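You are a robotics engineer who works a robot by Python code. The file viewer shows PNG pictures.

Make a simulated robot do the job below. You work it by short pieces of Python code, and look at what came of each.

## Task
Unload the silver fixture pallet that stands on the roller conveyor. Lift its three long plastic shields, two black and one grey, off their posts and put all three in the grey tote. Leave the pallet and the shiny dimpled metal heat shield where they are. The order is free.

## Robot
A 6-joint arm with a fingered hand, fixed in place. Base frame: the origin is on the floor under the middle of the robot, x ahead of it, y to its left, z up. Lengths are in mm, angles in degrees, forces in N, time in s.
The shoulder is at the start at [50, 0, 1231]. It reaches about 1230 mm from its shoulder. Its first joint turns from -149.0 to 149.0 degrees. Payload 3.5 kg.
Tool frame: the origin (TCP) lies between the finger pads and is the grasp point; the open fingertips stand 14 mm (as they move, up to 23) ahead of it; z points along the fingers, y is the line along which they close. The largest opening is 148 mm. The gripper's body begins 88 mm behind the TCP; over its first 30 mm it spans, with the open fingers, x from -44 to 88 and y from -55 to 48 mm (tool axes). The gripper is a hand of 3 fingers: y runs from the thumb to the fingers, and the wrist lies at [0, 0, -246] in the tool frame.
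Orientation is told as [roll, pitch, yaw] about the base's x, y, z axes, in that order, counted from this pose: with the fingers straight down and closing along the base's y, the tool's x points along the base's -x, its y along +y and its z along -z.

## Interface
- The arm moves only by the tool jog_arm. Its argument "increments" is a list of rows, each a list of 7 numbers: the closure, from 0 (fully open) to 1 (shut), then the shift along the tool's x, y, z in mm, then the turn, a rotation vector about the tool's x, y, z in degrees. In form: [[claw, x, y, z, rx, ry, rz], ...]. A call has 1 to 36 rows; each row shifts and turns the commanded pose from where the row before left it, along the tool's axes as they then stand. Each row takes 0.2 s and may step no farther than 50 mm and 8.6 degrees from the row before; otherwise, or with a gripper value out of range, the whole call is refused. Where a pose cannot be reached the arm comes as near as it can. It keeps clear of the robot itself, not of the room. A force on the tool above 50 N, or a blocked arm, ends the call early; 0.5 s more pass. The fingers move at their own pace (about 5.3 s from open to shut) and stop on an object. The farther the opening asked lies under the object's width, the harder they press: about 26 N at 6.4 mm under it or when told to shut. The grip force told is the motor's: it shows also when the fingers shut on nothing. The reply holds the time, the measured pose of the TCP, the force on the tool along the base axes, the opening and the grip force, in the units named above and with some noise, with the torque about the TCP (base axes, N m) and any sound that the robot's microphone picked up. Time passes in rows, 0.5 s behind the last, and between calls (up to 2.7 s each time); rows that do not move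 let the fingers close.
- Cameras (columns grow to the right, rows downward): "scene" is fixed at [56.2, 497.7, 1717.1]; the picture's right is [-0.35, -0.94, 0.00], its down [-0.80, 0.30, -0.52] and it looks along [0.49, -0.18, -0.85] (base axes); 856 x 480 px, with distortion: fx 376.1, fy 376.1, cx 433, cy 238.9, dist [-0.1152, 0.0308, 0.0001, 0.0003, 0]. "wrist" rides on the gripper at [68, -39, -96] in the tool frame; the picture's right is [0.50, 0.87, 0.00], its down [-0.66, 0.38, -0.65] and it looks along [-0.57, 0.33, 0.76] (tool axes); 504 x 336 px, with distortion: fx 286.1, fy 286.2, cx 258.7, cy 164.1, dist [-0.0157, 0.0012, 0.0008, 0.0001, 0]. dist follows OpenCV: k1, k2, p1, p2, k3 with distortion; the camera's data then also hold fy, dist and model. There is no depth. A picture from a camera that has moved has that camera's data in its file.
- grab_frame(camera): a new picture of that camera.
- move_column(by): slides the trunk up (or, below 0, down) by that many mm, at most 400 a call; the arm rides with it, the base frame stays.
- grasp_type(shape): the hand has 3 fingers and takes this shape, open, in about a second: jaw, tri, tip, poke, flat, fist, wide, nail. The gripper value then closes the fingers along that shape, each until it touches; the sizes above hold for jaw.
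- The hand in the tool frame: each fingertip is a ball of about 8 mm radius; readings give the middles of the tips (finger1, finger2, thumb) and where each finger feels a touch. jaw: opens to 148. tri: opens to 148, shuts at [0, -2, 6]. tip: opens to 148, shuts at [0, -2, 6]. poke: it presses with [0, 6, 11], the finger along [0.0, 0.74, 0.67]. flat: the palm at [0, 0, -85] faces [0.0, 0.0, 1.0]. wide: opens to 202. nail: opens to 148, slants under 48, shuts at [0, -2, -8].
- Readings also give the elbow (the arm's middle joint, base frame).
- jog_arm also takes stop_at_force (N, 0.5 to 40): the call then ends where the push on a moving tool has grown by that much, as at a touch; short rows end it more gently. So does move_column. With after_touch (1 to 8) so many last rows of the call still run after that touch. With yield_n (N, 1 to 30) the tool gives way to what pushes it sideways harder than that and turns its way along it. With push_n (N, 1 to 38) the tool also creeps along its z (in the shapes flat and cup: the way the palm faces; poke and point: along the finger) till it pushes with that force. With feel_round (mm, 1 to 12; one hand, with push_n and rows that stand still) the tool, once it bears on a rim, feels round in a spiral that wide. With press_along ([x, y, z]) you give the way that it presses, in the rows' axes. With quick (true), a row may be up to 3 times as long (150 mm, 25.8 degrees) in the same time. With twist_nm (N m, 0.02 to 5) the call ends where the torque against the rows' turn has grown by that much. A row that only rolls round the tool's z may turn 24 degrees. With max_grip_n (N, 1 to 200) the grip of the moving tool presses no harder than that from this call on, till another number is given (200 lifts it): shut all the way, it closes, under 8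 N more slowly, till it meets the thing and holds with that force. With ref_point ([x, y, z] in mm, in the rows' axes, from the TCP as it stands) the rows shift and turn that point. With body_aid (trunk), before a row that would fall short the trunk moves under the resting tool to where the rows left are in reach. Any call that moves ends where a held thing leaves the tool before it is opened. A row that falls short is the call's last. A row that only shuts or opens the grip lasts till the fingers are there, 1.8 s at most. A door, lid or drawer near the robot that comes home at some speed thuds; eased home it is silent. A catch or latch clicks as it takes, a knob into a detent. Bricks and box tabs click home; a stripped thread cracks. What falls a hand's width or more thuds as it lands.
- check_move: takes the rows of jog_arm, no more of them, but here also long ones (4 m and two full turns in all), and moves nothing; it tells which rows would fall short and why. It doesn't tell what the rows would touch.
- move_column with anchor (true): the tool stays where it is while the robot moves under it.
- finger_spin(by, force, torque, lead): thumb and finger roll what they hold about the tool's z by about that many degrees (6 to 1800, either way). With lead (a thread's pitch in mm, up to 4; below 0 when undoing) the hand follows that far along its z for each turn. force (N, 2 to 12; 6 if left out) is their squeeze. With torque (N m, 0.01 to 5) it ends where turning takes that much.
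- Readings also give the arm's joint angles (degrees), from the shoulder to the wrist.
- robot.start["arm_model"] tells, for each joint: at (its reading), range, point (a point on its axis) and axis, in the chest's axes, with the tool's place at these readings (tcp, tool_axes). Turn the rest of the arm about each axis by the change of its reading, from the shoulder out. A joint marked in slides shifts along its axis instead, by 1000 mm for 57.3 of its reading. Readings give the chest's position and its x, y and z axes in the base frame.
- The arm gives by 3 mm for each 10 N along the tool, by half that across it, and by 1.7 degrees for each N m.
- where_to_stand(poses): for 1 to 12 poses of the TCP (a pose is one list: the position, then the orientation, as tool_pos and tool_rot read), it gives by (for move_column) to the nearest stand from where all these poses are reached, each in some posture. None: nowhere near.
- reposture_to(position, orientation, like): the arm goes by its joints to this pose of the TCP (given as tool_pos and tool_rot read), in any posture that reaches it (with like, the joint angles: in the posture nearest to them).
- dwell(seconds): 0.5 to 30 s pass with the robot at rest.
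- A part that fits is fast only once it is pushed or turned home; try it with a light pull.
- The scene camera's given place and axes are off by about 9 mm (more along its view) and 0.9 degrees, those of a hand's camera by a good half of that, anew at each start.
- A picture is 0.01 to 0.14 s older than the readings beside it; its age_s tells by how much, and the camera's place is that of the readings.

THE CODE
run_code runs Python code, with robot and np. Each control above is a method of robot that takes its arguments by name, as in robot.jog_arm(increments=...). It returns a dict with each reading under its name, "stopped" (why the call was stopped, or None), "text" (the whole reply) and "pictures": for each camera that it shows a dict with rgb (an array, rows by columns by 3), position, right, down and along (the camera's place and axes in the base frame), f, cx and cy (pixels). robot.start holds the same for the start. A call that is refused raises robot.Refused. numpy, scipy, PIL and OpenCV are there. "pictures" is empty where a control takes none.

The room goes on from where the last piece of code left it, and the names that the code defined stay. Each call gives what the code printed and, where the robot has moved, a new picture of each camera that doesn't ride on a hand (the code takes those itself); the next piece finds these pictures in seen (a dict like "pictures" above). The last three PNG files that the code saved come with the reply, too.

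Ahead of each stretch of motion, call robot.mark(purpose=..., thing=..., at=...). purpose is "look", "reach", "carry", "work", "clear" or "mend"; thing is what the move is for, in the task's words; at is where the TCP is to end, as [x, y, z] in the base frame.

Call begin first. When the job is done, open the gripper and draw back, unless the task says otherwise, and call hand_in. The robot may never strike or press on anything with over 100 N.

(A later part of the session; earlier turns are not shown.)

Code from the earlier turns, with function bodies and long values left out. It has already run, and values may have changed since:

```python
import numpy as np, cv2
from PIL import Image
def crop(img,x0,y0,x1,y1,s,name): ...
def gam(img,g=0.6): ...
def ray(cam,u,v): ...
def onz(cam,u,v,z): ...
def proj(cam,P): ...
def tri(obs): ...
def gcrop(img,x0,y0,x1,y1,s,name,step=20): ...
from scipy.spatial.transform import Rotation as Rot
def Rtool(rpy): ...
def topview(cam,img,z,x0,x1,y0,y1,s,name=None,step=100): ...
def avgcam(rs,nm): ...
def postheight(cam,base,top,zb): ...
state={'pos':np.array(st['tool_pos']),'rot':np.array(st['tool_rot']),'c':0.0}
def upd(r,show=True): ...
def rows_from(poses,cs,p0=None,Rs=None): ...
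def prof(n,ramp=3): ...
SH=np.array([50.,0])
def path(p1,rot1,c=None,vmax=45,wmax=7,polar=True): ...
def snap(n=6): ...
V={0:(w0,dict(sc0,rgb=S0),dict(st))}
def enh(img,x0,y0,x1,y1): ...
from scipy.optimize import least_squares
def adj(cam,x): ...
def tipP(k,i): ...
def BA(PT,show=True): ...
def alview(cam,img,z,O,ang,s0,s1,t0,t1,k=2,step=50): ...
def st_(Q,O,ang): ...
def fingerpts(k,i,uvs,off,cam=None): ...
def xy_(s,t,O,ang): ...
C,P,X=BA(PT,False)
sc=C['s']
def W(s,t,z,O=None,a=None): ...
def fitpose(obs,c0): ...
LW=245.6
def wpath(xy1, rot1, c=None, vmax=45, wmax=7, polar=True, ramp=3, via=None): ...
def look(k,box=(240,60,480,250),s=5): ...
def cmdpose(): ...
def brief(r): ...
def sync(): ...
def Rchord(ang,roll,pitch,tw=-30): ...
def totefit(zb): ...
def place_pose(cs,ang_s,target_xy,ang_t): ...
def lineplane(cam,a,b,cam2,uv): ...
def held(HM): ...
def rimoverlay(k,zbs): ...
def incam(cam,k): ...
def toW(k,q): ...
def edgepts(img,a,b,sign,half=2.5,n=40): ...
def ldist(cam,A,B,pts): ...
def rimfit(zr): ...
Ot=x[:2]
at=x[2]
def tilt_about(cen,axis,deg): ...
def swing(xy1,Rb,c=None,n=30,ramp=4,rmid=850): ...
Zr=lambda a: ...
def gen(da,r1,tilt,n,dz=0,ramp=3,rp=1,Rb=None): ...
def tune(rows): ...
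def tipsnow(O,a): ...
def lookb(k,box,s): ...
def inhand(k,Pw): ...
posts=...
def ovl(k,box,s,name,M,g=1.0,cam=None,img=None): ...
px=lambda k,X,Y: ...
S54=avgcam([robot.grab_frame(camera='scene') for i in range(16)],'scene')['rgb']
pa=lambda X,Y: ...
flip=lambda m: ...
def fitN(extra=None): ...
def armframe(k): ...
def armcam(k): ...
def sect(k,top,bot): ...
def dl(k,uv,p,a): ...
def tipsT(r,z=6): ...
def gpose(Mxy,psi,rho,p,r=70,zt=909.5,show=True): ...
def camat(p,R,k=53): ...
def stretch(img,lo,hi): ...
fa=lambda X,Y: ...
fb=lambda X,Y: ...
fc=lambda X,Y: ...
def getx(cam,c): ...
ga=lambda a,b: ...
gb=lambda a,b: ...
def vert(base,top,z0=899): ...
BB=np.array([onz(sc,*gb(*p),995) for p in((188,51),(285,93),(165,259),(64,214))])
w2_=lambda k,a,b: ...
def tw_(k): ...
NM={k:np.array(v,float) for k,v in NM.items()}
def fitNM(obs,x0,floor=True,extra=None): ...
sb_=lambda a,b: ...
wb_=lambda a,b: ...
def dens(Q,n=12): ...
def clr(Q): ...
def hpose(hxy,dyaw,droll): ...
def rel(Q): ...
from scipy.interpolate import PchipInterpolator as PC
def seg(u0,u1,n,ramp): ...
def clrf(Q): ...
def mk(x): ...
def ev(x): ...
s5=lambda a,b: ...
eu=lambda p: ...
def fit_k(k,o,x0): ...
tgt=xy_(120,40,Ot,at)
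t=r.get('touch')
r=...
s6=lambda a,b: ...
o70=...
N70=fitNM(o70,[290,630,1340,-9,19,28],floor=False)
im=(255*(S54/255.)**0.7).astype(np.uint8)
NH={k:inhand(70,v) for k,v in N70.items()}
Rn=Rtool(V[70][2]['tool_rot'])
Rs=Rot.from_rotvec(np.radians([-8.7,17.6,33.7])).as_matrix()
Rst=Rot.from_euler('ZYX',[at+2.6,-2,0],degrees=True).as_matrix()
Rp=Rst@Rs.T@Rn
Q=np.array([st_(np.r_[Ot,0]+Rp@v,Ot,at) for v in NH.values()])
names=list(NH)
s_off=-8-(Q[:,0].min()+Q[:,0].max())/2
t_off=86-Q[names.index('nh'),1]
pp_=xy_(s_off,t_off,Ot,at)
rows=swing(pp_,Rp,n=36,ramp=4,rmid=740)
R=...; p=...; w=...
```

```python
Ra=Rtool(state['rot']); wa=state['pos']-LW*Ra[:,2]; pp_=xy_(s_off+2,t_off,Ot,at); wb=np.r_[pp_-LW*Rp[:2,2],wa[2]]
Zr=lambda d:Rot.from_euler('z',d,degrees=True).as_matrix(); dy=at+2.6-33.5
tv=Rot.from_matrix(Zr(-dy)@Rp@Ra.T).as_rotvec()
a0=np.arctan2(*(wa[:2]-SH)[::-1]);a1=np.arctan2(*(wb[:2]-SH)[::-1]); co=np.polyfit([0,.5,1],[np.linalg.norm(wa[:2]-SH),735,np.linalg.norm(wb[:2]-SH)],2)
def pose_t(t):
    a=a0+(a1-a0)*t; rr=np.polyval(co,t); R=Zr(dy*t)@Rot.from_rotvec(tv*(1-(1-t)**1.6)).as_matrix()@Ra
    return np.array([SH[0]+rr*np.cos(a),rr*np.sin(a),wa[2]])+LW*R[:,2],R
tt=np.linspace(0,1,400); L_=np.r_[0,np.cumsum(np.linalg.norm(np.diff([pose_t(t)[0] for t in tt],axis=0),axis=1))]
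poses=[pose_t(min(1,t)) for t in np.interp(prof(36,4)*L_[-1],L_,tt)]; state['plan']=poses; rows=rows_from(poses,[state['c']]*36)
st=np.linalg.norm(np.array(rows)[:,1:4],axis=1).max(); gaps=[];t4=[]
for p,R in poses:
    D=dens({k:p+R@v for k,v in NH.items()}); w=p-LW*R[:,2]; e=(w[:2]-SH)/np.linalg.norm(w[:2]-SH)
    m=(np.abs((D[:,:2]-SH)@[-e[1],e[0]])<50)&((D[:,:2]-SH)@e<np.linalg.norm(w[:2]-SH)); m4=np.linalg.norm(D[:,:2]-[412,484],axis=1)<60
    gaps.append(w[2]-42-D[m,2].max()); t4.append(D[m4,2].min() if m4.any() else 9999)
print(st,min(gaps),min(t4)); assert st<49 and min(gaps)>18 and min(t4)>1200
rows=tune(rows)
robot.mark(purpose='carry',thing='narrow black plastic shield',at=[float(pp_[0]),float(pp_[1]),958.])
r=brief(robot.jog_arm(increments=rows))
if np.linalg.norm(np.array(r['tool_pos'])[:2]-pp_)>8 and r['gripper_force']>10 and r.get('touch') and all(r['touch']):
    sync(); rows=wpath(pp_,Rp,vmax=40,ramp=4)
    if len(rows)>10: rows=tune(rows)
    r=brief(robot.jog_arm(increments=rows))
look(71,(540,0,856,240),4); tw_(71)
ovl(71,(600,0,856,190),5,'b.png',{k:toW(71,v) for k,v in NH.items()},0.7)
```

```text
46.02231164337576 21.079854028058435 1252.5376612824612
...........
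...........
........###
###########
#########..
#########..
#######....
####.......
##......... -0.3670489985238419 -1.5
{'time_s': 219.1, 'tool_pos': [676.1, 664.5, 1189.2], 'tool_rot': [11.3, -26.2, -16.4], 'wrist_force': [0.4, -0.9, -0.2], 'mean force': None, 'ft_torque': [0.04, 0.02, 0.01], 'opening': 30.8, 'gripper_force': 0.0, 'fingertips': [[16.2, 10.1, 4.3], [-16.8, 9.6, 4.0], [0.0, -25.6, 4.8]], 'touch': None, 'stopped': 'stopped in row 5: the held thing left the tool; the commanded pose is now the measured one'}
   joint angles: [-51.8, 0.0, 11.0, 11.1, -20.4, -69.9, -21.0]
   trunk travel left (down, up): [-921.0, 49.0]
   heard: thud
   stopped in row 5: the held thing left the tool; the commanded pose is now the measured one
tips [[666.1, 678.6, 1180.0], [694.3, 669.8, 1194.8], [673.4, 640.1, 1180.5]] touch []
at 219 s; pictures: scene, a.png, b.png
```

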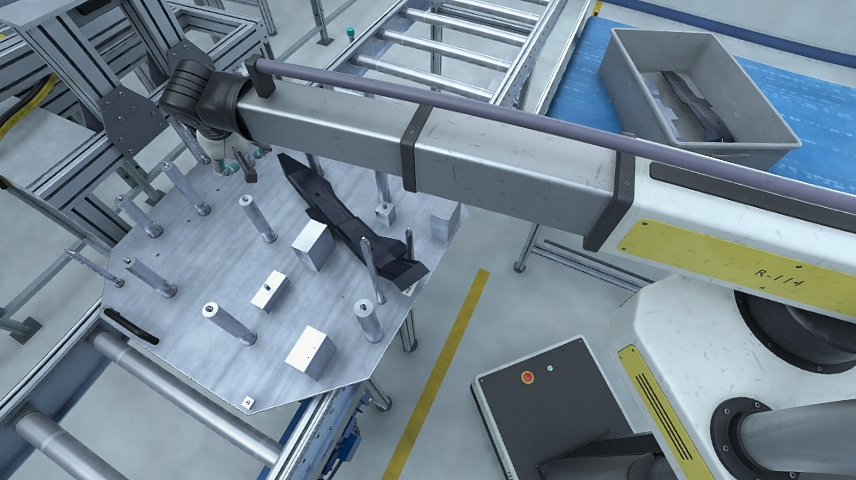

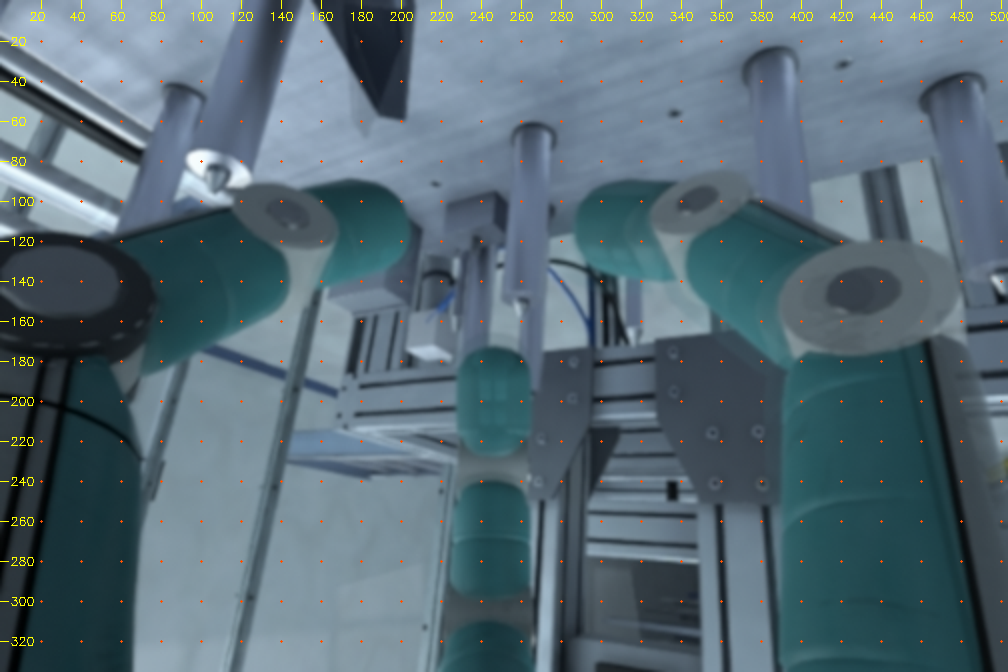

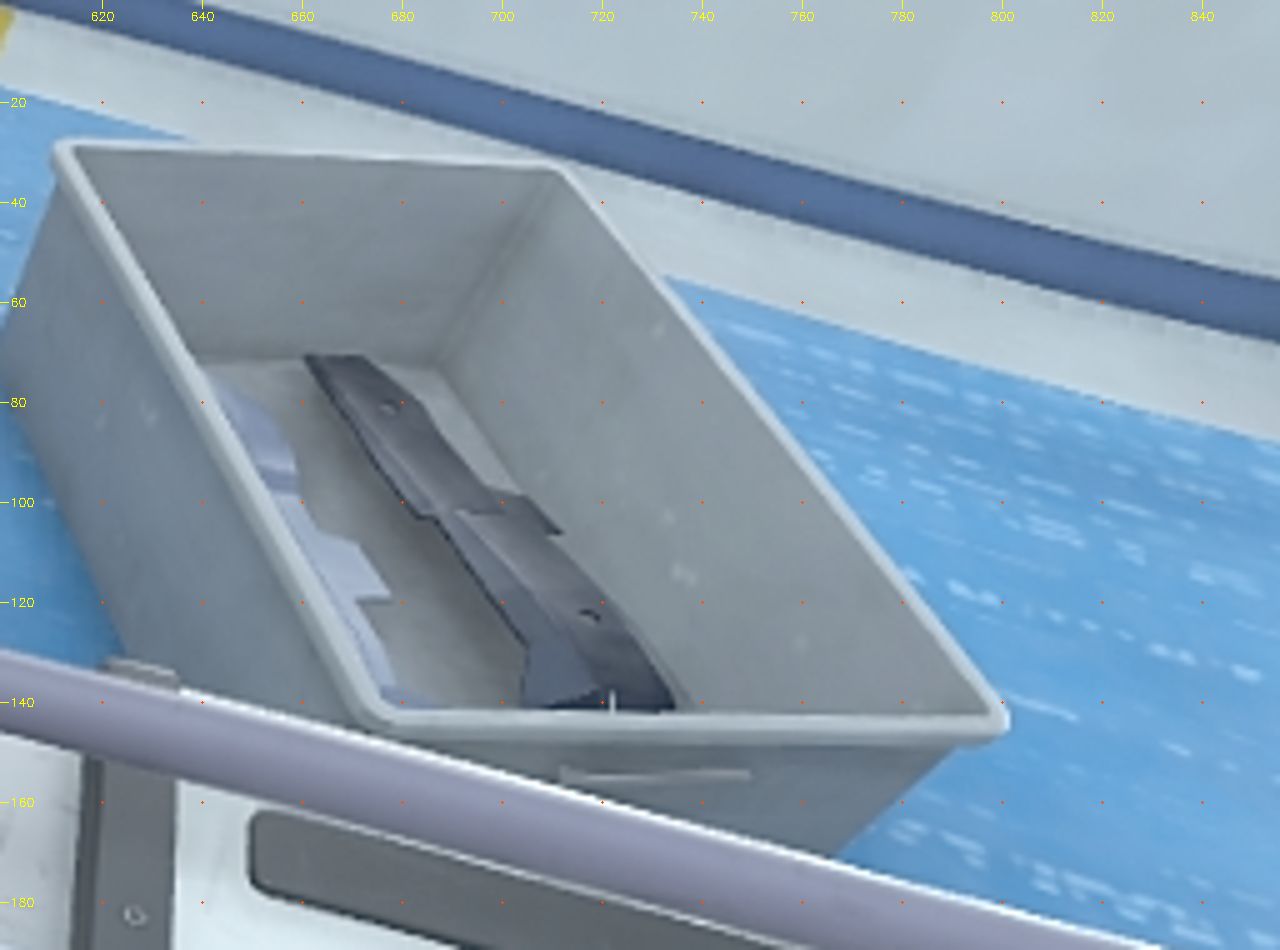

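```python
S72=avgcam([robot.grab_frame(camera='scene') for i in range(16)],'scene')['rgb']
gcrop(stretch(S72,5,230),260,135,450,315,6,'a.png',10)
im=(255*(S72/255.)**0.6).astype(np.uint8)
topview(sc,im,905,250,1050,200,800,0.7,'b.png',50)
W72=avgcam([robot.grab_frame(camera='wrist') for i in range(8)],'wrist')['rgb']
gcrop(stretch(W72,5,200),60,0,260,110,6,'c.png',10)
```

```text
at 219 s; pictures: a.png, b.png, c.png
```

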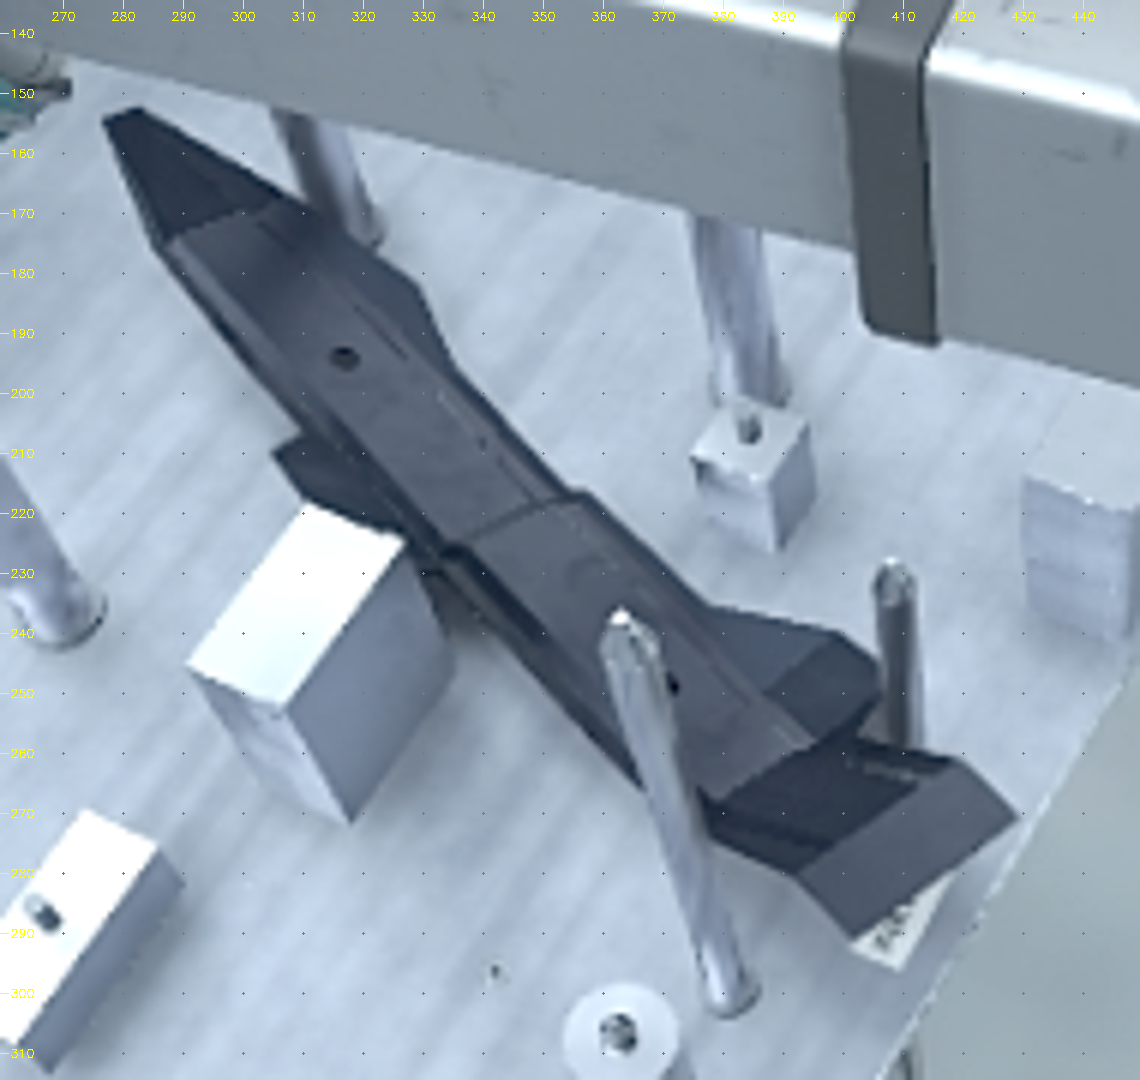

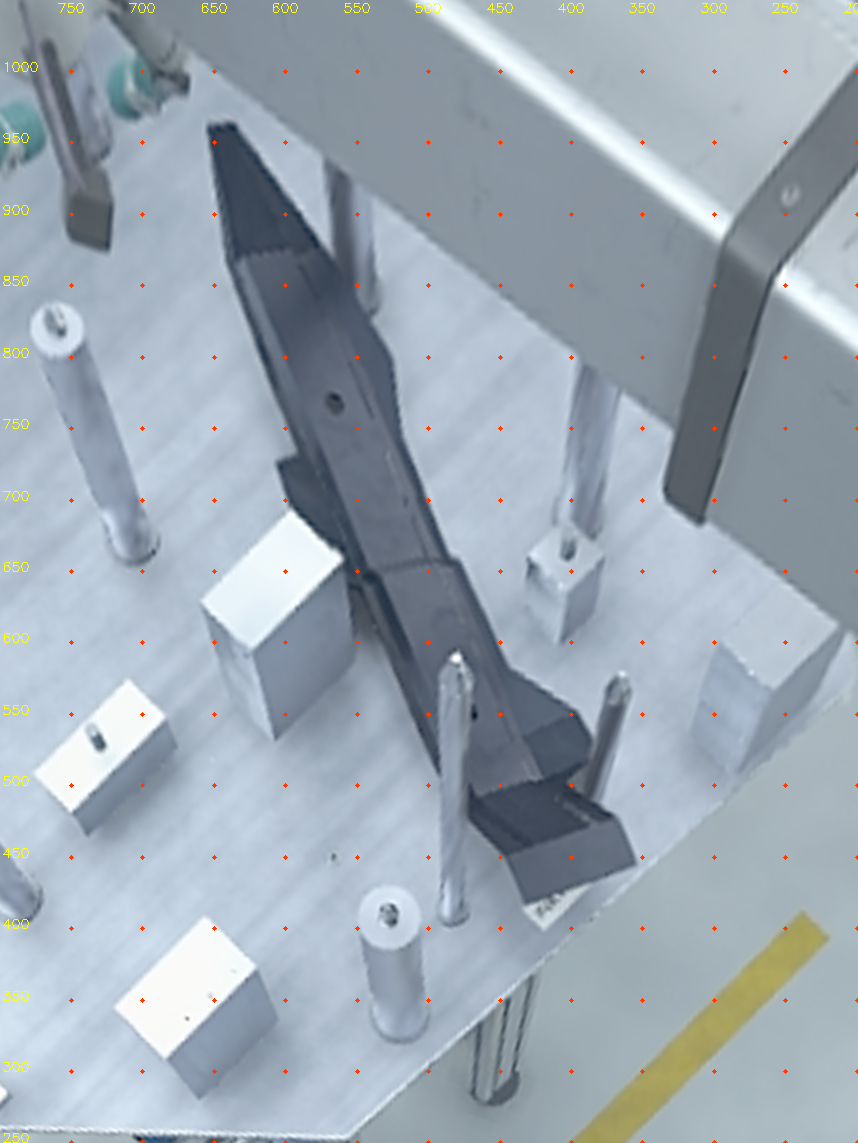

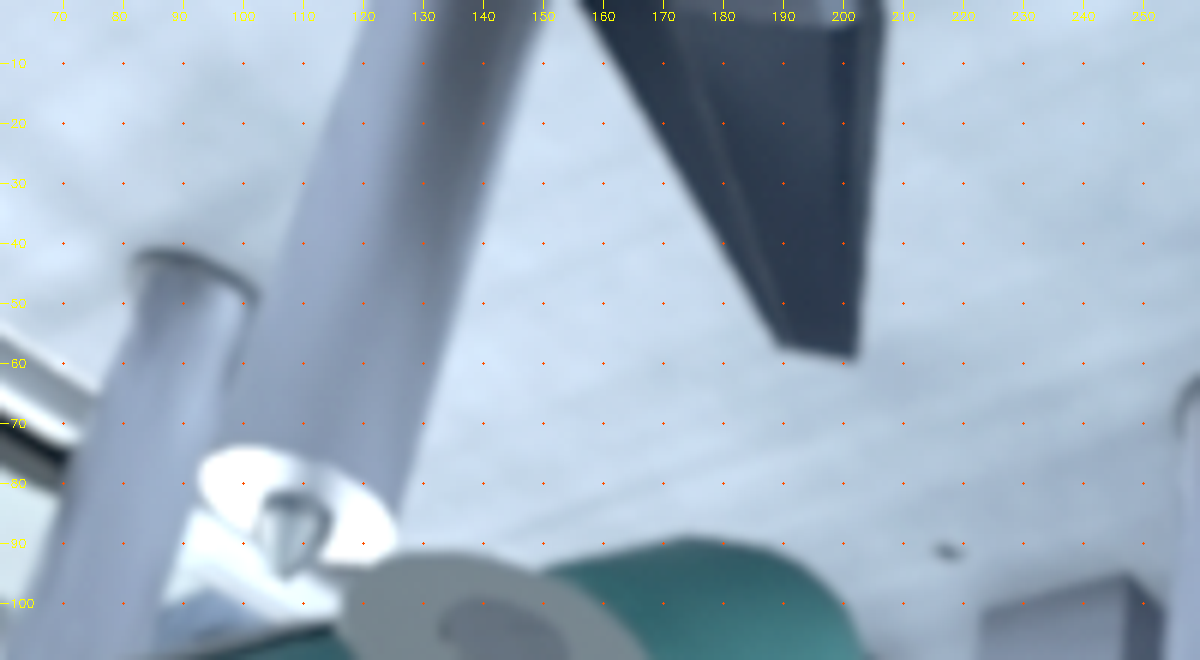

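```python
s7=lambda a,b:(260+a/6-.5,135+b/6-.5); w7=lambda a,b:(60+a/6-.5,b/6-.5)
o72=[('tipR',sc,s7(101,121),1),('tipL',sc,s7(140,105),1),('bendR',sc,s7(154,249),1),('lwide',sc,s7(420,285),1),('fh',sc,s7(345,358),1),('rfar',sc,s7(269,454),1),('rfroot',sc,s7(302,435),1),('tLrf',sc,s7(705,604),1),('tLf',sc,s7(838,631),1),('tLn',sc,s7(886,676),1.5),('cornerL',sc,s7(961,760),1),('endL',sc,s7(1019,818),1),('endR',sc,s7(852,937),1),('cornerR',sc,s7(793,878),1),('bend2R',sc,s7(690,815),3),('lstep',sc,s7(575,488),2),
('tipR',C[71],w7(858,361),1),('tipL',C[71],w7(779,347),1.5),('bendR',C[71],w7(888,22),2)]
N72=fitNM(o72,[445,410,990,-10,5,20],floor=False)
for k,v in N72.items(): print(k,v.round())
M=dict(N72)
for n in('g1','g2','t6','t4'): M[n+'b']=np.r_[posts[n][:2],900]
ovl(71,(260,135,450,315),6,'a.png',M,0.6,sc,S72)
print(np.abs(S72.astype(float)-V[71][1]['rgb']).mean(2)[135:315,260:450].max())
```

```text
[429.3 413.6 975.8  14.8   4.   25.8] [ 0.1 -0.1  1.4 -1.1  0.2  0.2 -0.   0.  -0.2  0.2  0.5  0.2  0.8 -0.2
 -0.9  0.5 -0.4 -0.3  1.  -0.   0.6 -0.1  0.2 -0.1 -0.1  0.3 -0.3 -0.4
 -0.2  0.8 -0.   0.1  2.1 -0.2 -2.5  0.7  0.9  0. ]
yaw,pitch,roll [26.1  0.5 15.2]
endR [383. 439. 984.]
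cornerR [411. 452. 988.]
bend2R [468. 481. 938.]
bend1R [505. 500. 931.]
rroot [618. 548. 931.]
rtab [615. 573. 951.]
rfar [691. 601. 946.]
rfroot [713. 587. 927.]
rk [759. 606. 934.]
bendR [817. 632. 953.]
tipR [860. 637. 996.]
tipL [864. 615. 998.]
bendLc [848. 568. 938.]
lwide [794. 525. 911.]
lkink [744. 516. 906.]
lstep [660. 483. 906.]
tLrf [581. 448. 910.]
tLf [552. 398. 908.]
tLn [520. 382. 913.]
tLrn [497. 412. 919.]
cornerL [447. 375. 963.]
endL [419. 363. 961.]
nh [539. 475. 925.]
fh [749. 565. 927.]
2.0
at 219 s; pictures: a.png
```

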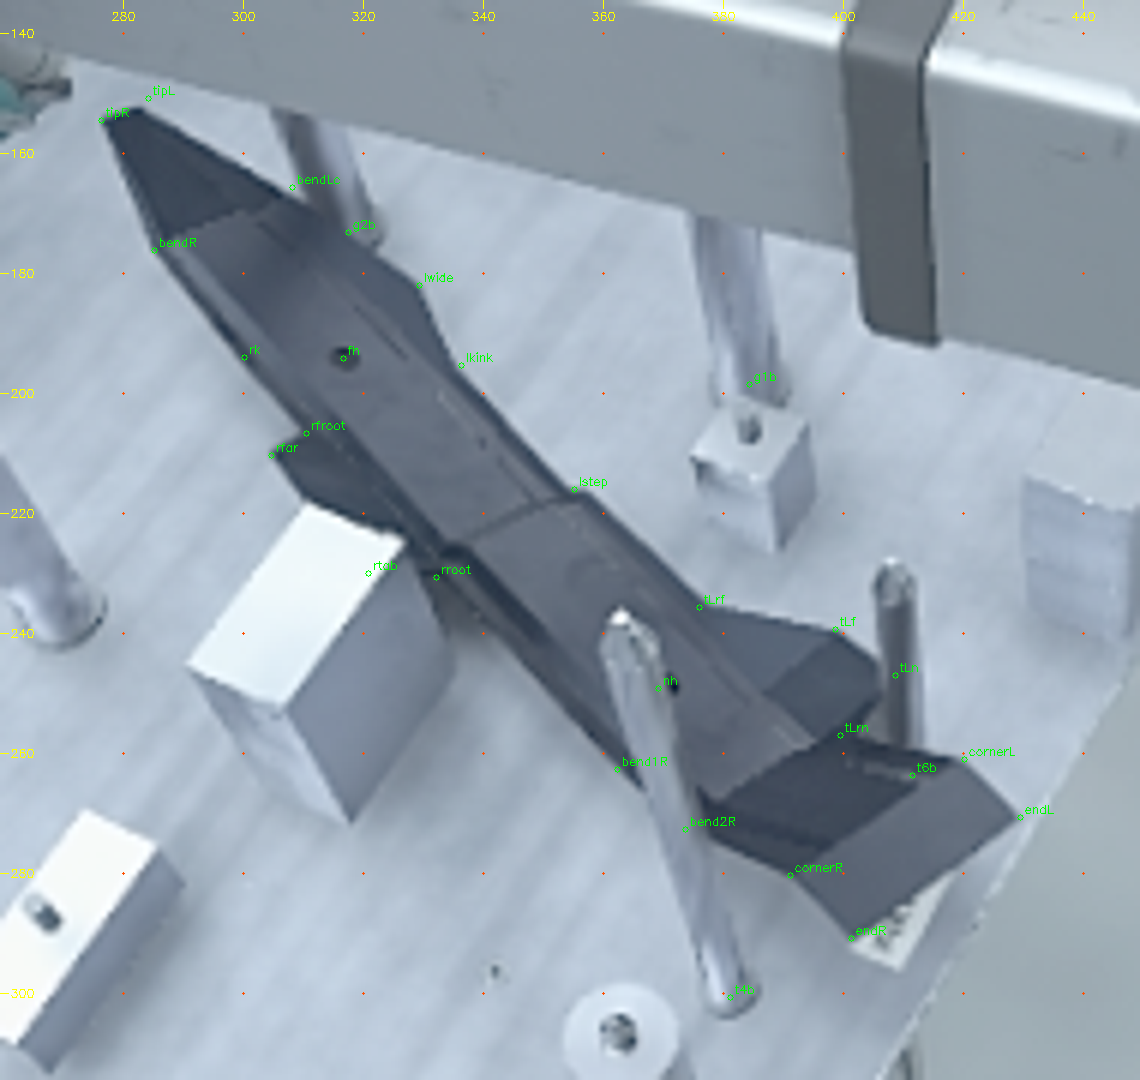

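```python
print('cube',vert(s7(781,552),s7(769,482)),vert(s7(817,495),s7(808,421)))
print('grey block',vert(s7(1118,650),s7(1124,510)),vert(s7(1025,608),s7(1021,472)))
PR={n:17 for n in posts}; PR.update(t4=8.5,t6=8.5)
def handsph(r):
    S=[];tag=[]
    j2=np.interp(r,[10,30,68,94],[50,57.5,74,85]); j3=np.interp(r,[10,30,68,94],[32,47,73,91])
    for i,d in enumerate(((.866,.5),(-.866,.5),(0,-1))):
        ch=np.array([(40,-92,12),(j2,-45,12),(j3,-17,10),(r+4,5,9)],float)
        for a,b in zip(ch[:-1],ch[1:]):
            for t in np.linspace(0,1,5): q=a+(b-a)*t; S.append([d[0]*q[0],d[1]*q[0],q[1],q[2]]); tag.append(['f1','f2','th'][i])
    for z in(-96,-112,-128):
        for a in np.radians(np.arange(0,360,15)): S.append([40*np.cos(a),40*np.sin(a),z,8]); tag.append('body')
    S.append([0,0,-118,33]); tag.append('body')
    for z in(-150,-175,-200): S.append([0,0,z,33]); tag.append('neck')
    S.append([0,0,-246,52]); tag.append('wrist')
    S.append([87*.866,-87*.5,-104,17]); tag.append('cam')
    for t in np.linspace(0,1,4): rr=45+42*t; S.append([rr*.866,-rr*.5,-138+28*t,9]); tag.append('cam')
    return np.array(S),np.array(tag)
def boxd(Pt,B,top):
    c=B[:,:2].mean(0); a=B[0,:2]-B[1,:2]; b=B[2,:2]-B[1,:2]; la,lb=np.linalg.norm(a),np.linalg.norm(b)
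    d=np.stack([np.abs((Pt[:,:2]-c)@a/la)-la/2,np.abs((Pt[:,:2]-c)@b/lb)-lb/2,Pt[:,2]-top],1)
    return np.linalg.norm(np.maximum(d,0),axis=1)+np.minimum(d.max(1),0)
def postd(Pt,n):
    p=posts[n]; d=np.stack([np.linalg.norm(Pt[:,:2]-p[:2],axis=1)-PR[n],Pt[:,2]-p[2]-4],1); return np.linalg.norm(np.maximum(d,0),axis=1)+np.minimum(d.max(1),0)
def handclr(p,R,r,names=('t4','t6')):
    S,tag=handsph(r); Pt=p+S[:,:3]@R.T; o={}
    for n in names:
        d=(boxd(Pt,BB,1000) if n=='BB' else postd(Pt,n))-S[:,3]; o[n]=(int(round(d.min())),str(tag[d.argmin()]))
    w=p-LW*R[:,2]; rr=np.linalg.norm(w[:2]-SH); e=(w[:2]-SH)/rr
    for n in('t4','t6'):
        q=np.array(posts[n],float); al=(q[:2]-SH)@e; lat=abs((q[:2]-SH)@[-e[1],e[0]])
        if al<rr: o['arm_'+n]=int(round(max(lat-8.5-39,w[2]-39-q[2]-4)))
    return o
N72z={k:v-[0,0,2] for k,v in N72.items()}
cL=N72z['cornerL']*.75+N72z['endL']*.25; cR=N72z['cornerR']*.75+N72z['endR']*.25; print(cL,cR)
for pit in(0,8,14,20):
    for ro in(-4,0,5,10):
        R=Rchord(24.5,ro,pit,tw=90); mid=np.array([0,25,-15-45*np.tan(np.radians(16-ro))]); p=(cL+cR)/2-R@mid
        w=p-LW*R[:,2]; print(pit,ro,p.round(),handclr(p,R,68),round(np.linalg.norm(w[:2]-SH)),w[2].round())
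```

```text
cube (array([602.8, 407.1, 899. ]), array([602.8, 407.3, 951.2])) (array([626.2, 383.8, 899. ]), array([626.1, 383.5, 952.9]))
grey block (array([508., 288., 899.]), array([ 508.6,  289.4, 1002.2])) (array([540.7, 317.7, 899. ]), array([541.2, 319.4, 998. ]))
[440.28 372.38 960.76] [404.08 448.5  985.21]
0 -4 [446. 419. 942.] {'t4': (-4, 'wrist'), 't6': (-3, 'body'), 'arm_t6': 84} 583 1187.0
0 0 [445. 421. 945.] {'t4': (12, 'wrist'), 't6': (-7, 'body')} 577 1191.0
0 5 [444. 423. 949.] {'t4': (13, 'f2'), 't6': (-14, 'body')} 570 1194.0
0 10 [444. 424. 954.] {'t4': (15, 'f2'), 't6': (-13, 'body')} 563 1195.0
8 -4 [449. 421. 945.] {'t4': (2, 'wrist'), 't6': (0, 'body')} 556 1188.0
8 0 [448. 422. 949.] {'t4': (11, 'f2'), 't6': (-4, 'body')} 549 1192.0
8 5 [447. 424. 953.] {'t4': (11, 'f2'), 't6': (-7, 'body')} 541 1195.0
8 10 [446. 424. 957.] {'t4': (12, 'f2'), 't6': (-14, 'body')} 533 1197.0
14 -4 [452. 422. 949.] {'t4': (8, 'f2'), 't6': (0, 'cam')} 535 1186.0
14 0 [450. 423. 952.] {'t4': (8, 'f2'), 't6': (2, 'body')} 528 1190.0
14 5 [449. 424. 956.] {'t4': (8, 'f2'), 't6': (-4, 'body')} 519 1193.0
14 10 [448. 425. 960.] {'t4': (9, 'f2'), 't6': (-6, 'body')} 511 1195.0
20 -4 [454. 423. 952.] {'t4': (5, 'f2'), 't6': (0, 'cam')} 515 1182.0
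20 0 [452. 424. 955.] {'t4': (5, 'f2'), 't6': (6, 'cam')} 508 1186.0
20 5 [450. 425. 959.] {'t4': (5, 'f2'), 't6': (3, 'body')} 498 1189.0
20 10 [449. 425. 963.] {'t4': (6, 'f2'), 't6': (-1, 'body')} 490 1190.0
at 219 s; pictures: none, as the robot has not moved
```

```python
res=[]
for tw in(90,-150,-30):
  dmid={90:np.array([0,1.]),-150:np.array([-.866,-.5]),-30:np.array([.866,-.5])}[tw]
  for fr in(.25,.4):
    cL=N72z['cornerL']*(1-fr)+N72z['endL']*fr; cR=N72z['cornerR']*(1-fr)+N72z['endR']*fr
    for yw in(24.5,30,35):
      for pit in(0,8,14,20,26):
        for ro in(-8,-4,0,5,10,16):
            R=Rchord(yw,ro,pit,tw=tw); mid=np.r_[25*dmid,-15-45*abs(np.tan(np.radians(16-ro)))]; p=(cL+cR)/2-R@mid
            cs=[handclr(p+[0,0,dz],R,65) for dz in(0,20,50,90)]; m=min(v if isinstance(v,int) else v[0] for c in cs for v in c.values())
            res.append((m,tw,fr,yw,pit,ro,cs[0]))
for tw in(90,-150,-30):
    for x in sorted([x for x in res if x[1]==tw],key=lambda x:-x[0])[:9]: print(x)
```

```text
(12, 90, 0.4, 30, 26, 5, {'t4': (12, 'f2'), 't6': (14, 'body')})
(10, 90, 0.4, 30, 26, 10, {'t4': (13, 'f2'), 't6': (10, 'body')})
(9, 90, 0.4, 35, 26, 5, {'t4': (17, 'f2'), 't6': (9, 'cam')})
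(8, 90, 0.25, 35, 26, 5, {'t4': (13, 'f2'), 't6': (8, 'body')})
(8, 90, 0.4, 35, 26, 10, {'t4': (19, 'f2'), 't6': (8, 'body')})
(7, 90, 0.25, 30, 26, 5, {'t4': (7, 'f2'), 't6': (9, 'body')})
(7, 90, 0.4, 24.5, 20, 0, {'t4': (9, 'f2'), 't6': (7, 'cam')})
(7, 90, 0.4, 24.5, 20, 5, {'t4': (9, 'f2'), 't6': (7, 'body')})
(7, 90, 0.4, 24.5, 26, 10, {'t4': (7, 'f2'), 't6': (10, 'th')})
(3, -150, 0.4, 30, 26, 16, {'t4': (3, 'cam'), 't6': (4, 'f1')})
(3, -150, 0.4, 35, 26, 16, {'t4': (3, 'cam'), 't6': (5, 'body')})
(2, -150, 0.25, 30, 26, 16, {'t4': (2, 'cam'), 't6': (3, 'f1')})
(2, -150, 0.4, 24.5, 8, -4, {'t4': (2, 'cam'), 't6': (3, 'body')})
(1, -150, 0.25, 24.5, 14, 0, {'t4': (1, 'cam'), 't6': (2, 'body')})
(1, -150, 0.25, 35, 26, 16, {'t4': (1, 'cam'), 't6': (1, 'body')})
(1, -150, 0.4, 24.5, 26, 16, {'t4': (4, 'cam'), 't6': (1, 'f1')})
(0, -150, 0.25, 24.5, 8, -4, {'t4': (2, 'wrist'), 't6': (0, 'body')})
(0, -150, 0.25, 24.5, 26, 16, {'t4': (4, 'cam'), 't6': (0, 'f1')})
(15, -30, 0.4, 35, 26, -4, {'t4': (15, 'f1'), 't6': (16, 'th')})
(15, -30, 0.4, 35, 26, 0, {'t4': (15, 'f1'), 't6': (16, 'body')})
(14, -30, 0.4, 30, 20, -4, {'t4': (14, 'f1'), 't6': (14, 'body')})
(14, -30, 0.4, 35, 26, -8, {'t4': (14, 'f1'), 't6': (15, 'th')})
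(13, -30, 0.4, 35, 20, -4, {'t4': (15, 'body'), 't6': (13, 'body')})
(12, -30, 0.4, 30, 26, 5, {'t4': (12, 'f1'), 't6': (14, 'body')})
(12, -30, 0.4, 35, 26, 5, {'t4': (17, 'f1'), 't6': (12, 'body')})
(11, -30, 0.25, 35, 26, 0, {'t4': (11, 'f1'), 't6': (12, 'body')})
(11, -30, 0.4, 30, 26, 0, {'t4': (11, 'f1'), 't6': (16, 'body')})
at 219 s; pictures: none, as the robot has not moved
```

```python
HM0=(NM['cornerL']+NM['cornerR'])*.31+(NM['endL']+NM['endR'])*.19
DM=dens(NM,10); DM=np.vstack([DM,[NM['nh']+(NM['fh']-NM['nh'])*t for t in np.linspace(-.2,1,25)]])-[0,0,2.5]
from scipy.optimize import brentq
def spose(hz,head,roll):
    f=lambda tau:Rot.from_euler('ZYX',[head,tau,roll],degrees=True).as_matrix()@Zr(2.6)
    tau=brentq(lambda t:((DM-HM0)@f(t).T)[:,2].min()+hz-899,2,50); return f(tau),tau
def sclr(hxy,hz,Rs):
    D=(DM-HM0)@Rs.T+np.r_[hxy,hz]
    return [postd(D,n).min() for n in('t4','t6','g2','m1','e2')]+[boxd(D,BB,998).min()]
e13=np.array([np.cos(np.radians(13)),np.sin(np.radians(13))]); n13=np.array([-e13[1],e13[0]])
ea=np.array([np.cos(np.radians(23.4)),np.sin(np.radians(23.4))]); na=np.array([-ea[1],ea[0]])
M0=((N72z['cornerL']+N72z['cornerR'])*.31+(N72z['endL']+N72z['endR'])*.19); print(M0)
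Hg=BB[0,:2]-102*e13+16*n13; print(Hg)
for adv,lat in((0,0),(12,-4)):
  for hz in(990,1020,1050,1080,1110,1145):
    print(adv,hz,[(ro,hd,np.round(sclr(M0[:2]+adv*ea+lat*na,hz,spose(hz,hd,ro)[0])).astype(int).tolist()) for ro,hd in((15,23.4),(0,25))],round(spose(hz,23.4,15)[1]))
HZ=1145; Rl=spose(HZ,0,0)[0]
def ev2(K,n=36):
    u=np.r_[0,np.cumsum(np.linalg.norm(np.diff(K[:,:2],axis=0),axis=1))]; sp=PC(u,K); out=[]
    for t in np.linspace(0,u[-1],n):
        k=sp(t); R=Rchord(k[2],-8,0,tw=90); p=np.r_[k[:2],HZ]-R@np.array([0,24,-32]); S,_=handsph(25)
        out.append(sclr(k[:2],HZ,Zr(k[2])@Rl)+[(postd(p+S[:,:3]@R.T,'t4')-S[:,3]).min()])
    return np.array(out)
Ki=np.array([[*(M0[:2]+12*ea-4*na),24.5],[*(M0[:2]+45*ea-14*na),27],[*(M0[:2]+90*ea+5*na),26],[*(M0[:2]+135*ea+55*na),20],[*Hg,13]])
def mk2(x): K=Ki.copy(); K[1:4,:2]+=x[:3,None]*na; K[1:4,2]+=x[3:]/5; return K
s=least_squares(lambda x:np.r_[np.maximum(0,12-ev2(mk2(x))).ravel(),0.3*x],np.zeros(6),max_nfev=15); K2=mk2(s.x); print(K2.round(1)); print(ev2(K2,18).round().T)
```

```text
[418.47 408.81 972.55]
[521.12 576.75]
0 990 [(15, 23.4, [19, 2, -3, 95, 131, 1]), (0, 25, [20, -6, 2, 96, 127, 0])] 5
0 1020 [(15, 23.4, [19, 3, -1, 97, 133, 0]), (0, 25, [20, -6, 5, 99, 131, -2])] 9
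0 1050 [(15, 23.4, [19, 4, 3, 99, 138, -3]), (0, 25, [20, -5, 9, 103, 139, -5])] 14
0 1080 [(15, 23.4, [19, -2, 11, 103, 147, -5]), (0, 25, [21, -5, 17, 109, 149, -4])] 19
0 1110 [(15, 23.4, [19, -8, 20, 109, 159, -6]), (0, 25, [21, -6, 27, 110, 161, -5])] 24
0 1145 [(15, 23.4, [19, 0, 30, 112, 176, -3]), (0, 25, [21, 3, 41, 109, 179, -4])] 29
12 990 [(15, 23.4, [24, -5, -9, 96, 121, 9]), (0, 25, [23, -6, -6, 96, 116, 9])] 5
12 1020 [(15, 23.4, [24, -4, -8, 97, 124, 8]), (0, 25, [23, -5, -4, 99, 121, 6])] 9
12 1050 [(15, 23.4, [24, -3, -6, 99, 129, 6]), (0, 25, [23, -6, 0, 102, 129, 4])] 14
12 1080 [(15, 23.4, [24, -2, 1, 102, 138, 3]), (0, 25, [23, -6, 6, 107, 138, 1])] 19
12 1110 [(15, 23.4, [24, -1, 10, 107, 150, -1]), (0, 25, [23, -6, 16, 112, 150, -3])] 24
12 1145 [(15, 23.4, [24, -5, 20, 114, 166, 2]), (0, 25, [23, 3, 29, 114, 168, -1])] 29
[[431.1 409.9  24.5]
 [474.3 393.2  30.6]
 [505.7 433.9  32.2]
 [521.9 509.8  22.3]
 [521.1 576.7  13. ]]
[[ 23.  37.  48.  56.  60.  57.  52.  51.  51.  56.  63.  72.  81.  87.
   93.  97. 100. 103.]
 [  3.  15.  29.  40.  50.  59.  68.  77.  85.  93.  99. 105. 112. 120.
  129. 139. 149. 156.]
 [ 27.  21.  16.  11.   8.  11.  16.  20.  21.  18.  14.  11.  11.  14.
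   17.  20.  23.  25.]
 [117. 118. 117. 116. 110.  97.  82.  70.  62.  58.  56.  54.  49.  43.
   36.  29.  22.  17.]
 [169. 161. 152. 143. 132. 118. 104.  93.  82.  70.  59.  49.  41.  34.
   29.  24.  21.  18.]
 [  1.   6.   9.  14.  17.  14.   9.  15.  15.  13.  11.  10.  14.  19.
   23.  26.  28.  32.]
 [ 11.  22.  31.  38.  42.  42.  43.  45.  49.  57.  67.  77.  82.  87.
   93. 100. 102. 104.]]
at 219 s; pictures: none, as the robot has not moved
```

```python
fr=.3; cL=N72z['cornerL']*(1-fr)+N72z['endL']*fr; cR=N72z['cornerR']*(1-fr)+N72z['endR']*fr
R3=Rchord(28,7,25,tw=90); p3=(cL+cR)/2-R3@np.array([0,25,-22.]); print(p3,[handclr(p3+[0,0,dz],R3,64) for dz in(0,30,80,150,200)])
sync(); Ra=Rtool(state['rot']); wz=(state['pos']-LW*Ra[:,2])[2]
from scipy.interpolate import CubicSpline
Kp=np.array([state['pos'][:2],(600,510),(520,412),p3[:2]]); uu=np.r_[0,np.cumsum(np.linalg.norm(np.diff(Kp,axis=0),axis=1))]; cs_=CubicSpline(uu/uu[-1],Kp,bc_type='natural')
rv=Rot.from_matrix(Ra.T@R3).as_rotvec(); poses=[]; n=18; ss=prof(n,2)
for t in ss:
    R=Ra@Rot.from_rotvec(rv*t).as_matrix(); poses.append((np.r_[cs_(t),wz+LW*R[2,2]],R))
cl3=[0.8+(0.446-0.8)*min(1,t*1.5) for t in ss]; rows=rows_from(poses,cl3); state['plan']=poses
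print(np.linalg.norm(np.array(rows)[:,1:4],axis=1).max(),np.linalg.norm(np.array(rows)[:,4:],axis=1).max())
print([min(v[0] if not isinstance(v,int) else v for v in handclr(p,R,64,list(posts)).values()) for p,R in poses]); print(robot.check_move(increments=rows)['text'][:300])
```

```text
[448.43 425.82 963.51] [{'t4': (8, 'f2'), 't6': (9, 'body')}, {'t4': (8, 'f2'), 't6': (22, 'f1')}, {'t4': (8, 'f2'), 't6': (22, 'f1')}, {'t4': (8, 'f2'), 't6': (30, 'f1')}, {'t4': (8, 'f2'), 't6': (71, 'f1')}]
26.73023729786176 7.938163704535199
[82, 87, 100, 119, 120, 119, 110, 93, 86, 90, 92, 86, 75, 51, 27, 5, 2, 8]
every row is in reach
fingertips at the last pose, as now bent (base frame): [[449.0, 399.0, 1171.0], [427.0, 441.0, 1177.0], [472.0, 436.0, 1191.0]]
at 219 s; pictures: scene
```

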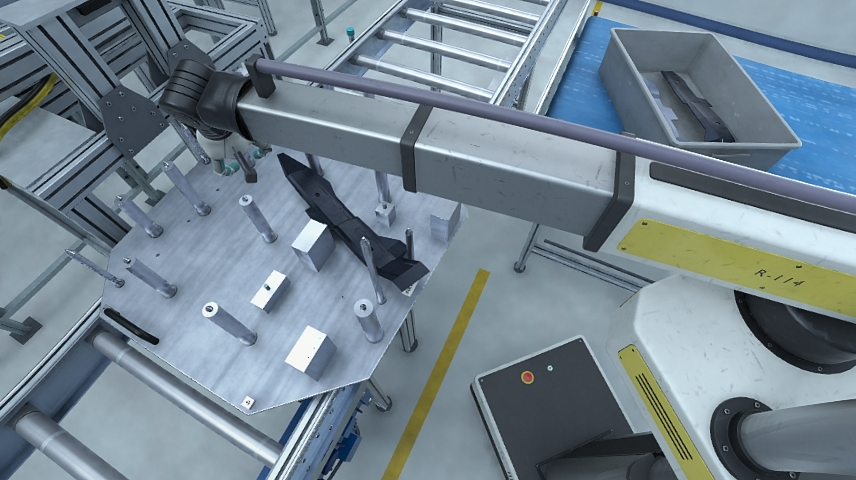

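```python
Kp=np.array([state['pos'][:2],(585,490),(490,398),p3[:2]]); uu=np.r_[0,np.cumsum(np.linalg.norm(np.diff(Kp,axis=0),axis=1))]; cs_=CubicSpline(uu/uu[-1],Kp,bc_type='natural')
poses=[]
for t in ss:
    R=Ra@Rot.from_rotvec(rv*t).as_matrix(); poses.append((np.r_[cs_(t),wz+LW*R[2,2]],R))
rows=rows_from(poses,cl3); state['plan']=poses
cc_=[min(v[0] if not isinstance(v,int) else v for v in handclr(p,R,64,list(posts)).values()) for p,R in poses]; print(cc_); assert min(cc_)>=7
rows=tune(rows)
robot.mark(purpose='mend',thing='narrow black plastic shield',at=[float(v) for v in p3])
r=brief(robot.jog_arm(increments=rows)); state['c']=0.446
look(73,(260,100,500,340),4); tw_(73)
M=dict(N72z)
for n in('t4','t6','g1','g2'): M[n]=np.array(posts[n],float)
ovl(73,(0,0,504,336),2,'a.png',{k:v for k,v in M.items() if (v-C[73]['position'])@C[73]['along']>20},0.7,C[73],V[73][0]['rgb'])
```

```text
[82, 87, 99, 118, 121, 119, 110, 91, 82, 84, 89, 84, 67, 47, 29, 11, 6, 8]
Traceback (most recent call last):
  File "code137", line 6, in <module>
    cc_=[min(v[0] if not isinstance(v,int) else v for v in handclr(p,R,64,list(posts)).values()) for p,R in poses]; print(cc_); assert min(cc_)>=7
                                                                                                                                       ^^^^^^^^^^^
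AssertionError
at 219 s; pictures: none, as the robot has not moved
```

```python
Kp=np.array([state['pos'][:2],(580,490),(478,396),p3[:2]]); uu=np.r_[0,np.cumsum(np.linalg.norm(np.diff(Kp,axis=0),axis=1))]; cs_=CubicSpline(uu/uu[-1],Kp,bc_type='natural')
poses=[]
for t in ss:
    R=Ra@Rot.from_rotvec(rv*t).as_matrix(); poses.append((np.r_[cs_(t),wz+LW*R[2,2]],R))
rows=rows_from(poses,cl3); state['plan']=poses
cc_=[min(v[0] if not isinstance(v,int) else v for v in handclr(p,R,64,list(posts)).values()) for p,R in poses]; print(cc_); assert min(cc_)>=6
rows=tune(rows)
robot.mark(purpose='mend',thing='narrow black plastic shield',at=[float(v) for v in p3])
r=brief(robot.jog_arm(increments=rows)); state['c']=0.446
look(73,(260,100,500,340),4); tw_(73)
def ovw(k,Q,name='a.png',g=0.7): ovl(k,(0,0,504,336),2,name,{n:v for n,v in Q.items() if (v-C[k]['position'])@C[k]['along']>20},g,C[k],V[k][0]['rgb'])
M=dict(N72z)
for n in('t4','t6','g1','g2'): M[n]=np.array(posts[n],float)
ovw(73,M)
```

```text
[82, 87, 99, 117, 121, 118, 110, 89, 78, 80, 87, 83, 61, 43, 28, 14, 7, 8]
....#######
...########
..#########
.#########.
##########.
########...
#######....
#####......
###........ -0.24430267660909522 0.0
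{'time_s': 223.3, 'tool_pos': [446.4, 424.6, 1184.2], 'tool_rot': [-25.1, -6.8, 118.0], 'wrist_force': [-0.3, -0.3, -0.7], 'mean force': None, 'ft_torque': [-0.03, 0.01, -0.02], 'opening': 109.7, 'gripper_force': 0.0, 'fingertips': [[54.9, 31.4, 5.7], [-55.0, 31.9, 5.9], [-0.8, -63.0, 5.8]], 'touch': None, 'stopped': None}
   joint angles: [-47.9, 0.0, 1.0, 1.0, -2.7, -64.1, -157.8]
   trunk travel left (down, up): [-921.0, 49.0]
tips [[448.0, 366.2, 1159.3], [396.4, 462.4, 1172.0], [499.8, 451.0, 1205.6]] touch []
at 223 s; pictures: scene, b.png, a.png
```

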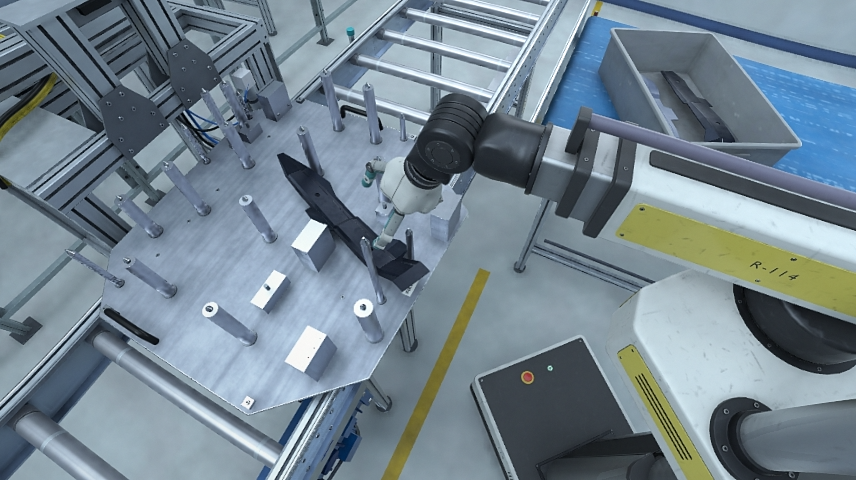

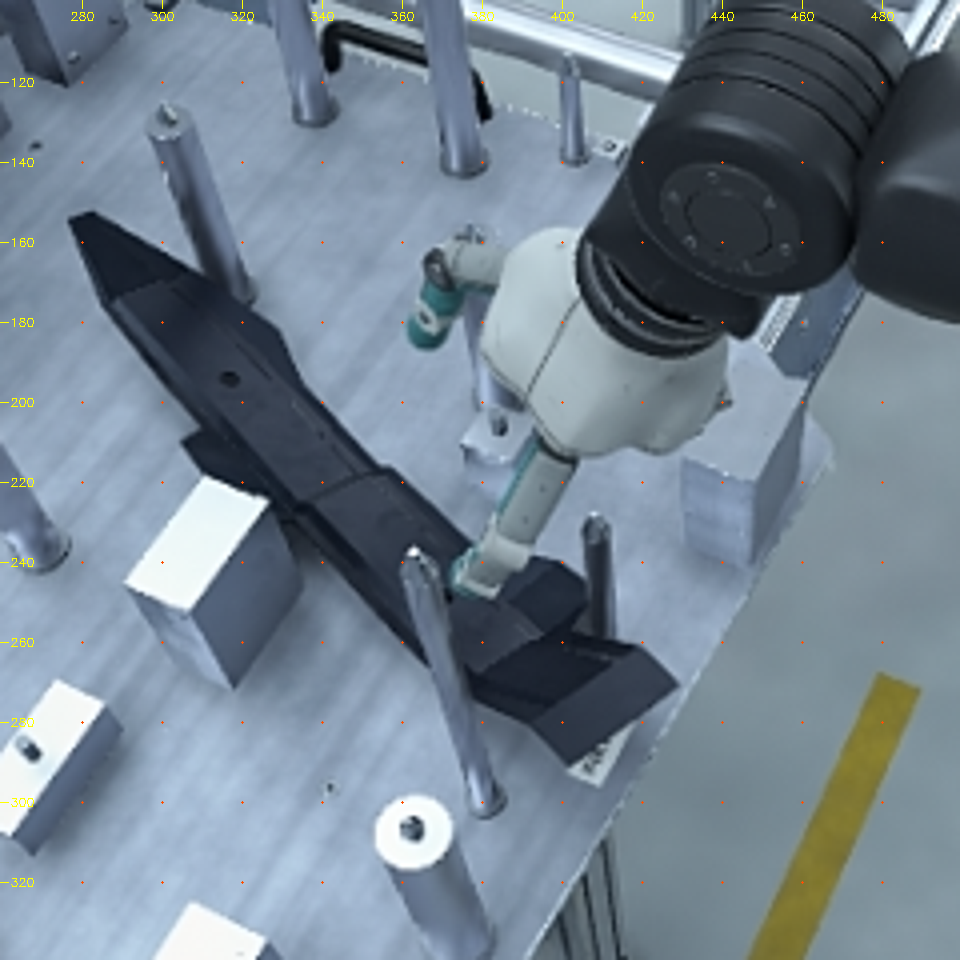

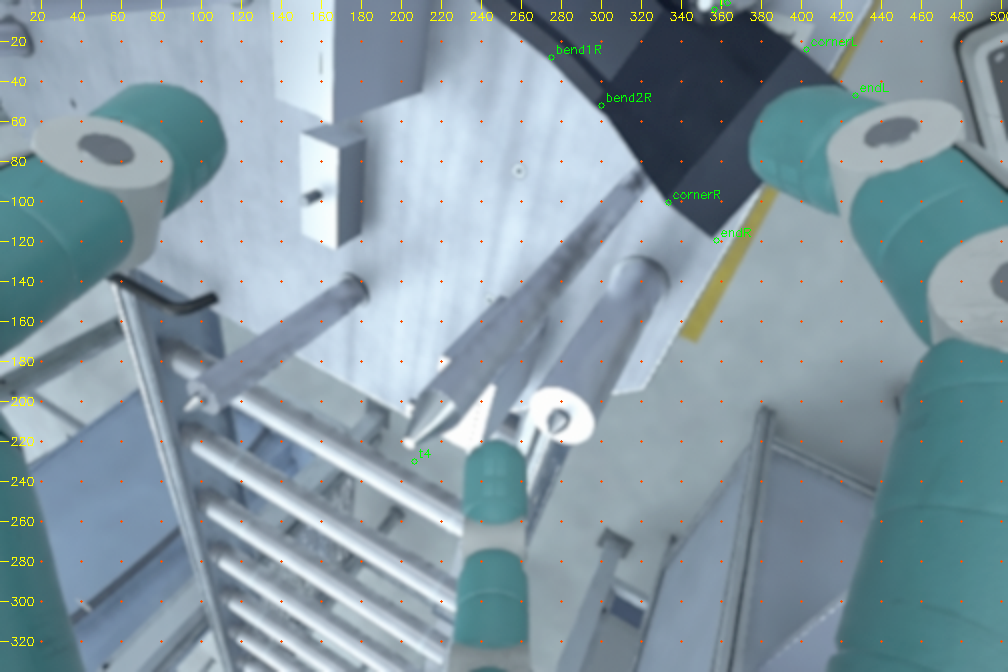

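```python
r=brief(robot.move_column(by=-178))
look(74,(300,180,500,340),5); tw_(74)
M=dict(N72z)
for n in('t6',): M[n]=np.array(posts[n],float); M[n+'m']=np.r_[posts[n][:2],980]
M['t4m']=np.r_[posts['t4'][:2],1000]
for i,t in enumerate(r['fingertips'][:2]): q=toW(74,np.array(t)); M[f'f{i}']=np.r_[q[:2],(961,985)[i]]
ovw(74,M)
```

```text
{'time_s': 225.8, 'tool_pos': [447.6, 424.4, 1007.9], 'tool_rot': [-25.1, -7.0, 117.8], 'wrist_force': [0.4, -1.0, -0.6], 'mean force': None, 'ft_torque': [0.02, 0.02, -0.01], 'opening': 109.7, 'gripper_force': 0.1, 'fingertips': [[54.9, 31.4, 5.7], [-55.0, 31.9, 5.9], [0.3, -64.2, 5.9]], 'touch': None, 'stopped': None}
   joint angles: [-47.9, 0.0, 1.0, 1.0, -2.7, -64.2, -157.7]
   trunk travel left (down, up): [-743.0, 227.0]
tips [[448.9, 366.1, 982.9], [397.7, 462.4, 995.9], [502.6, 450.1, 1029.6]] touch []
at 226 s; pictures: scene, b.png, a.png
```

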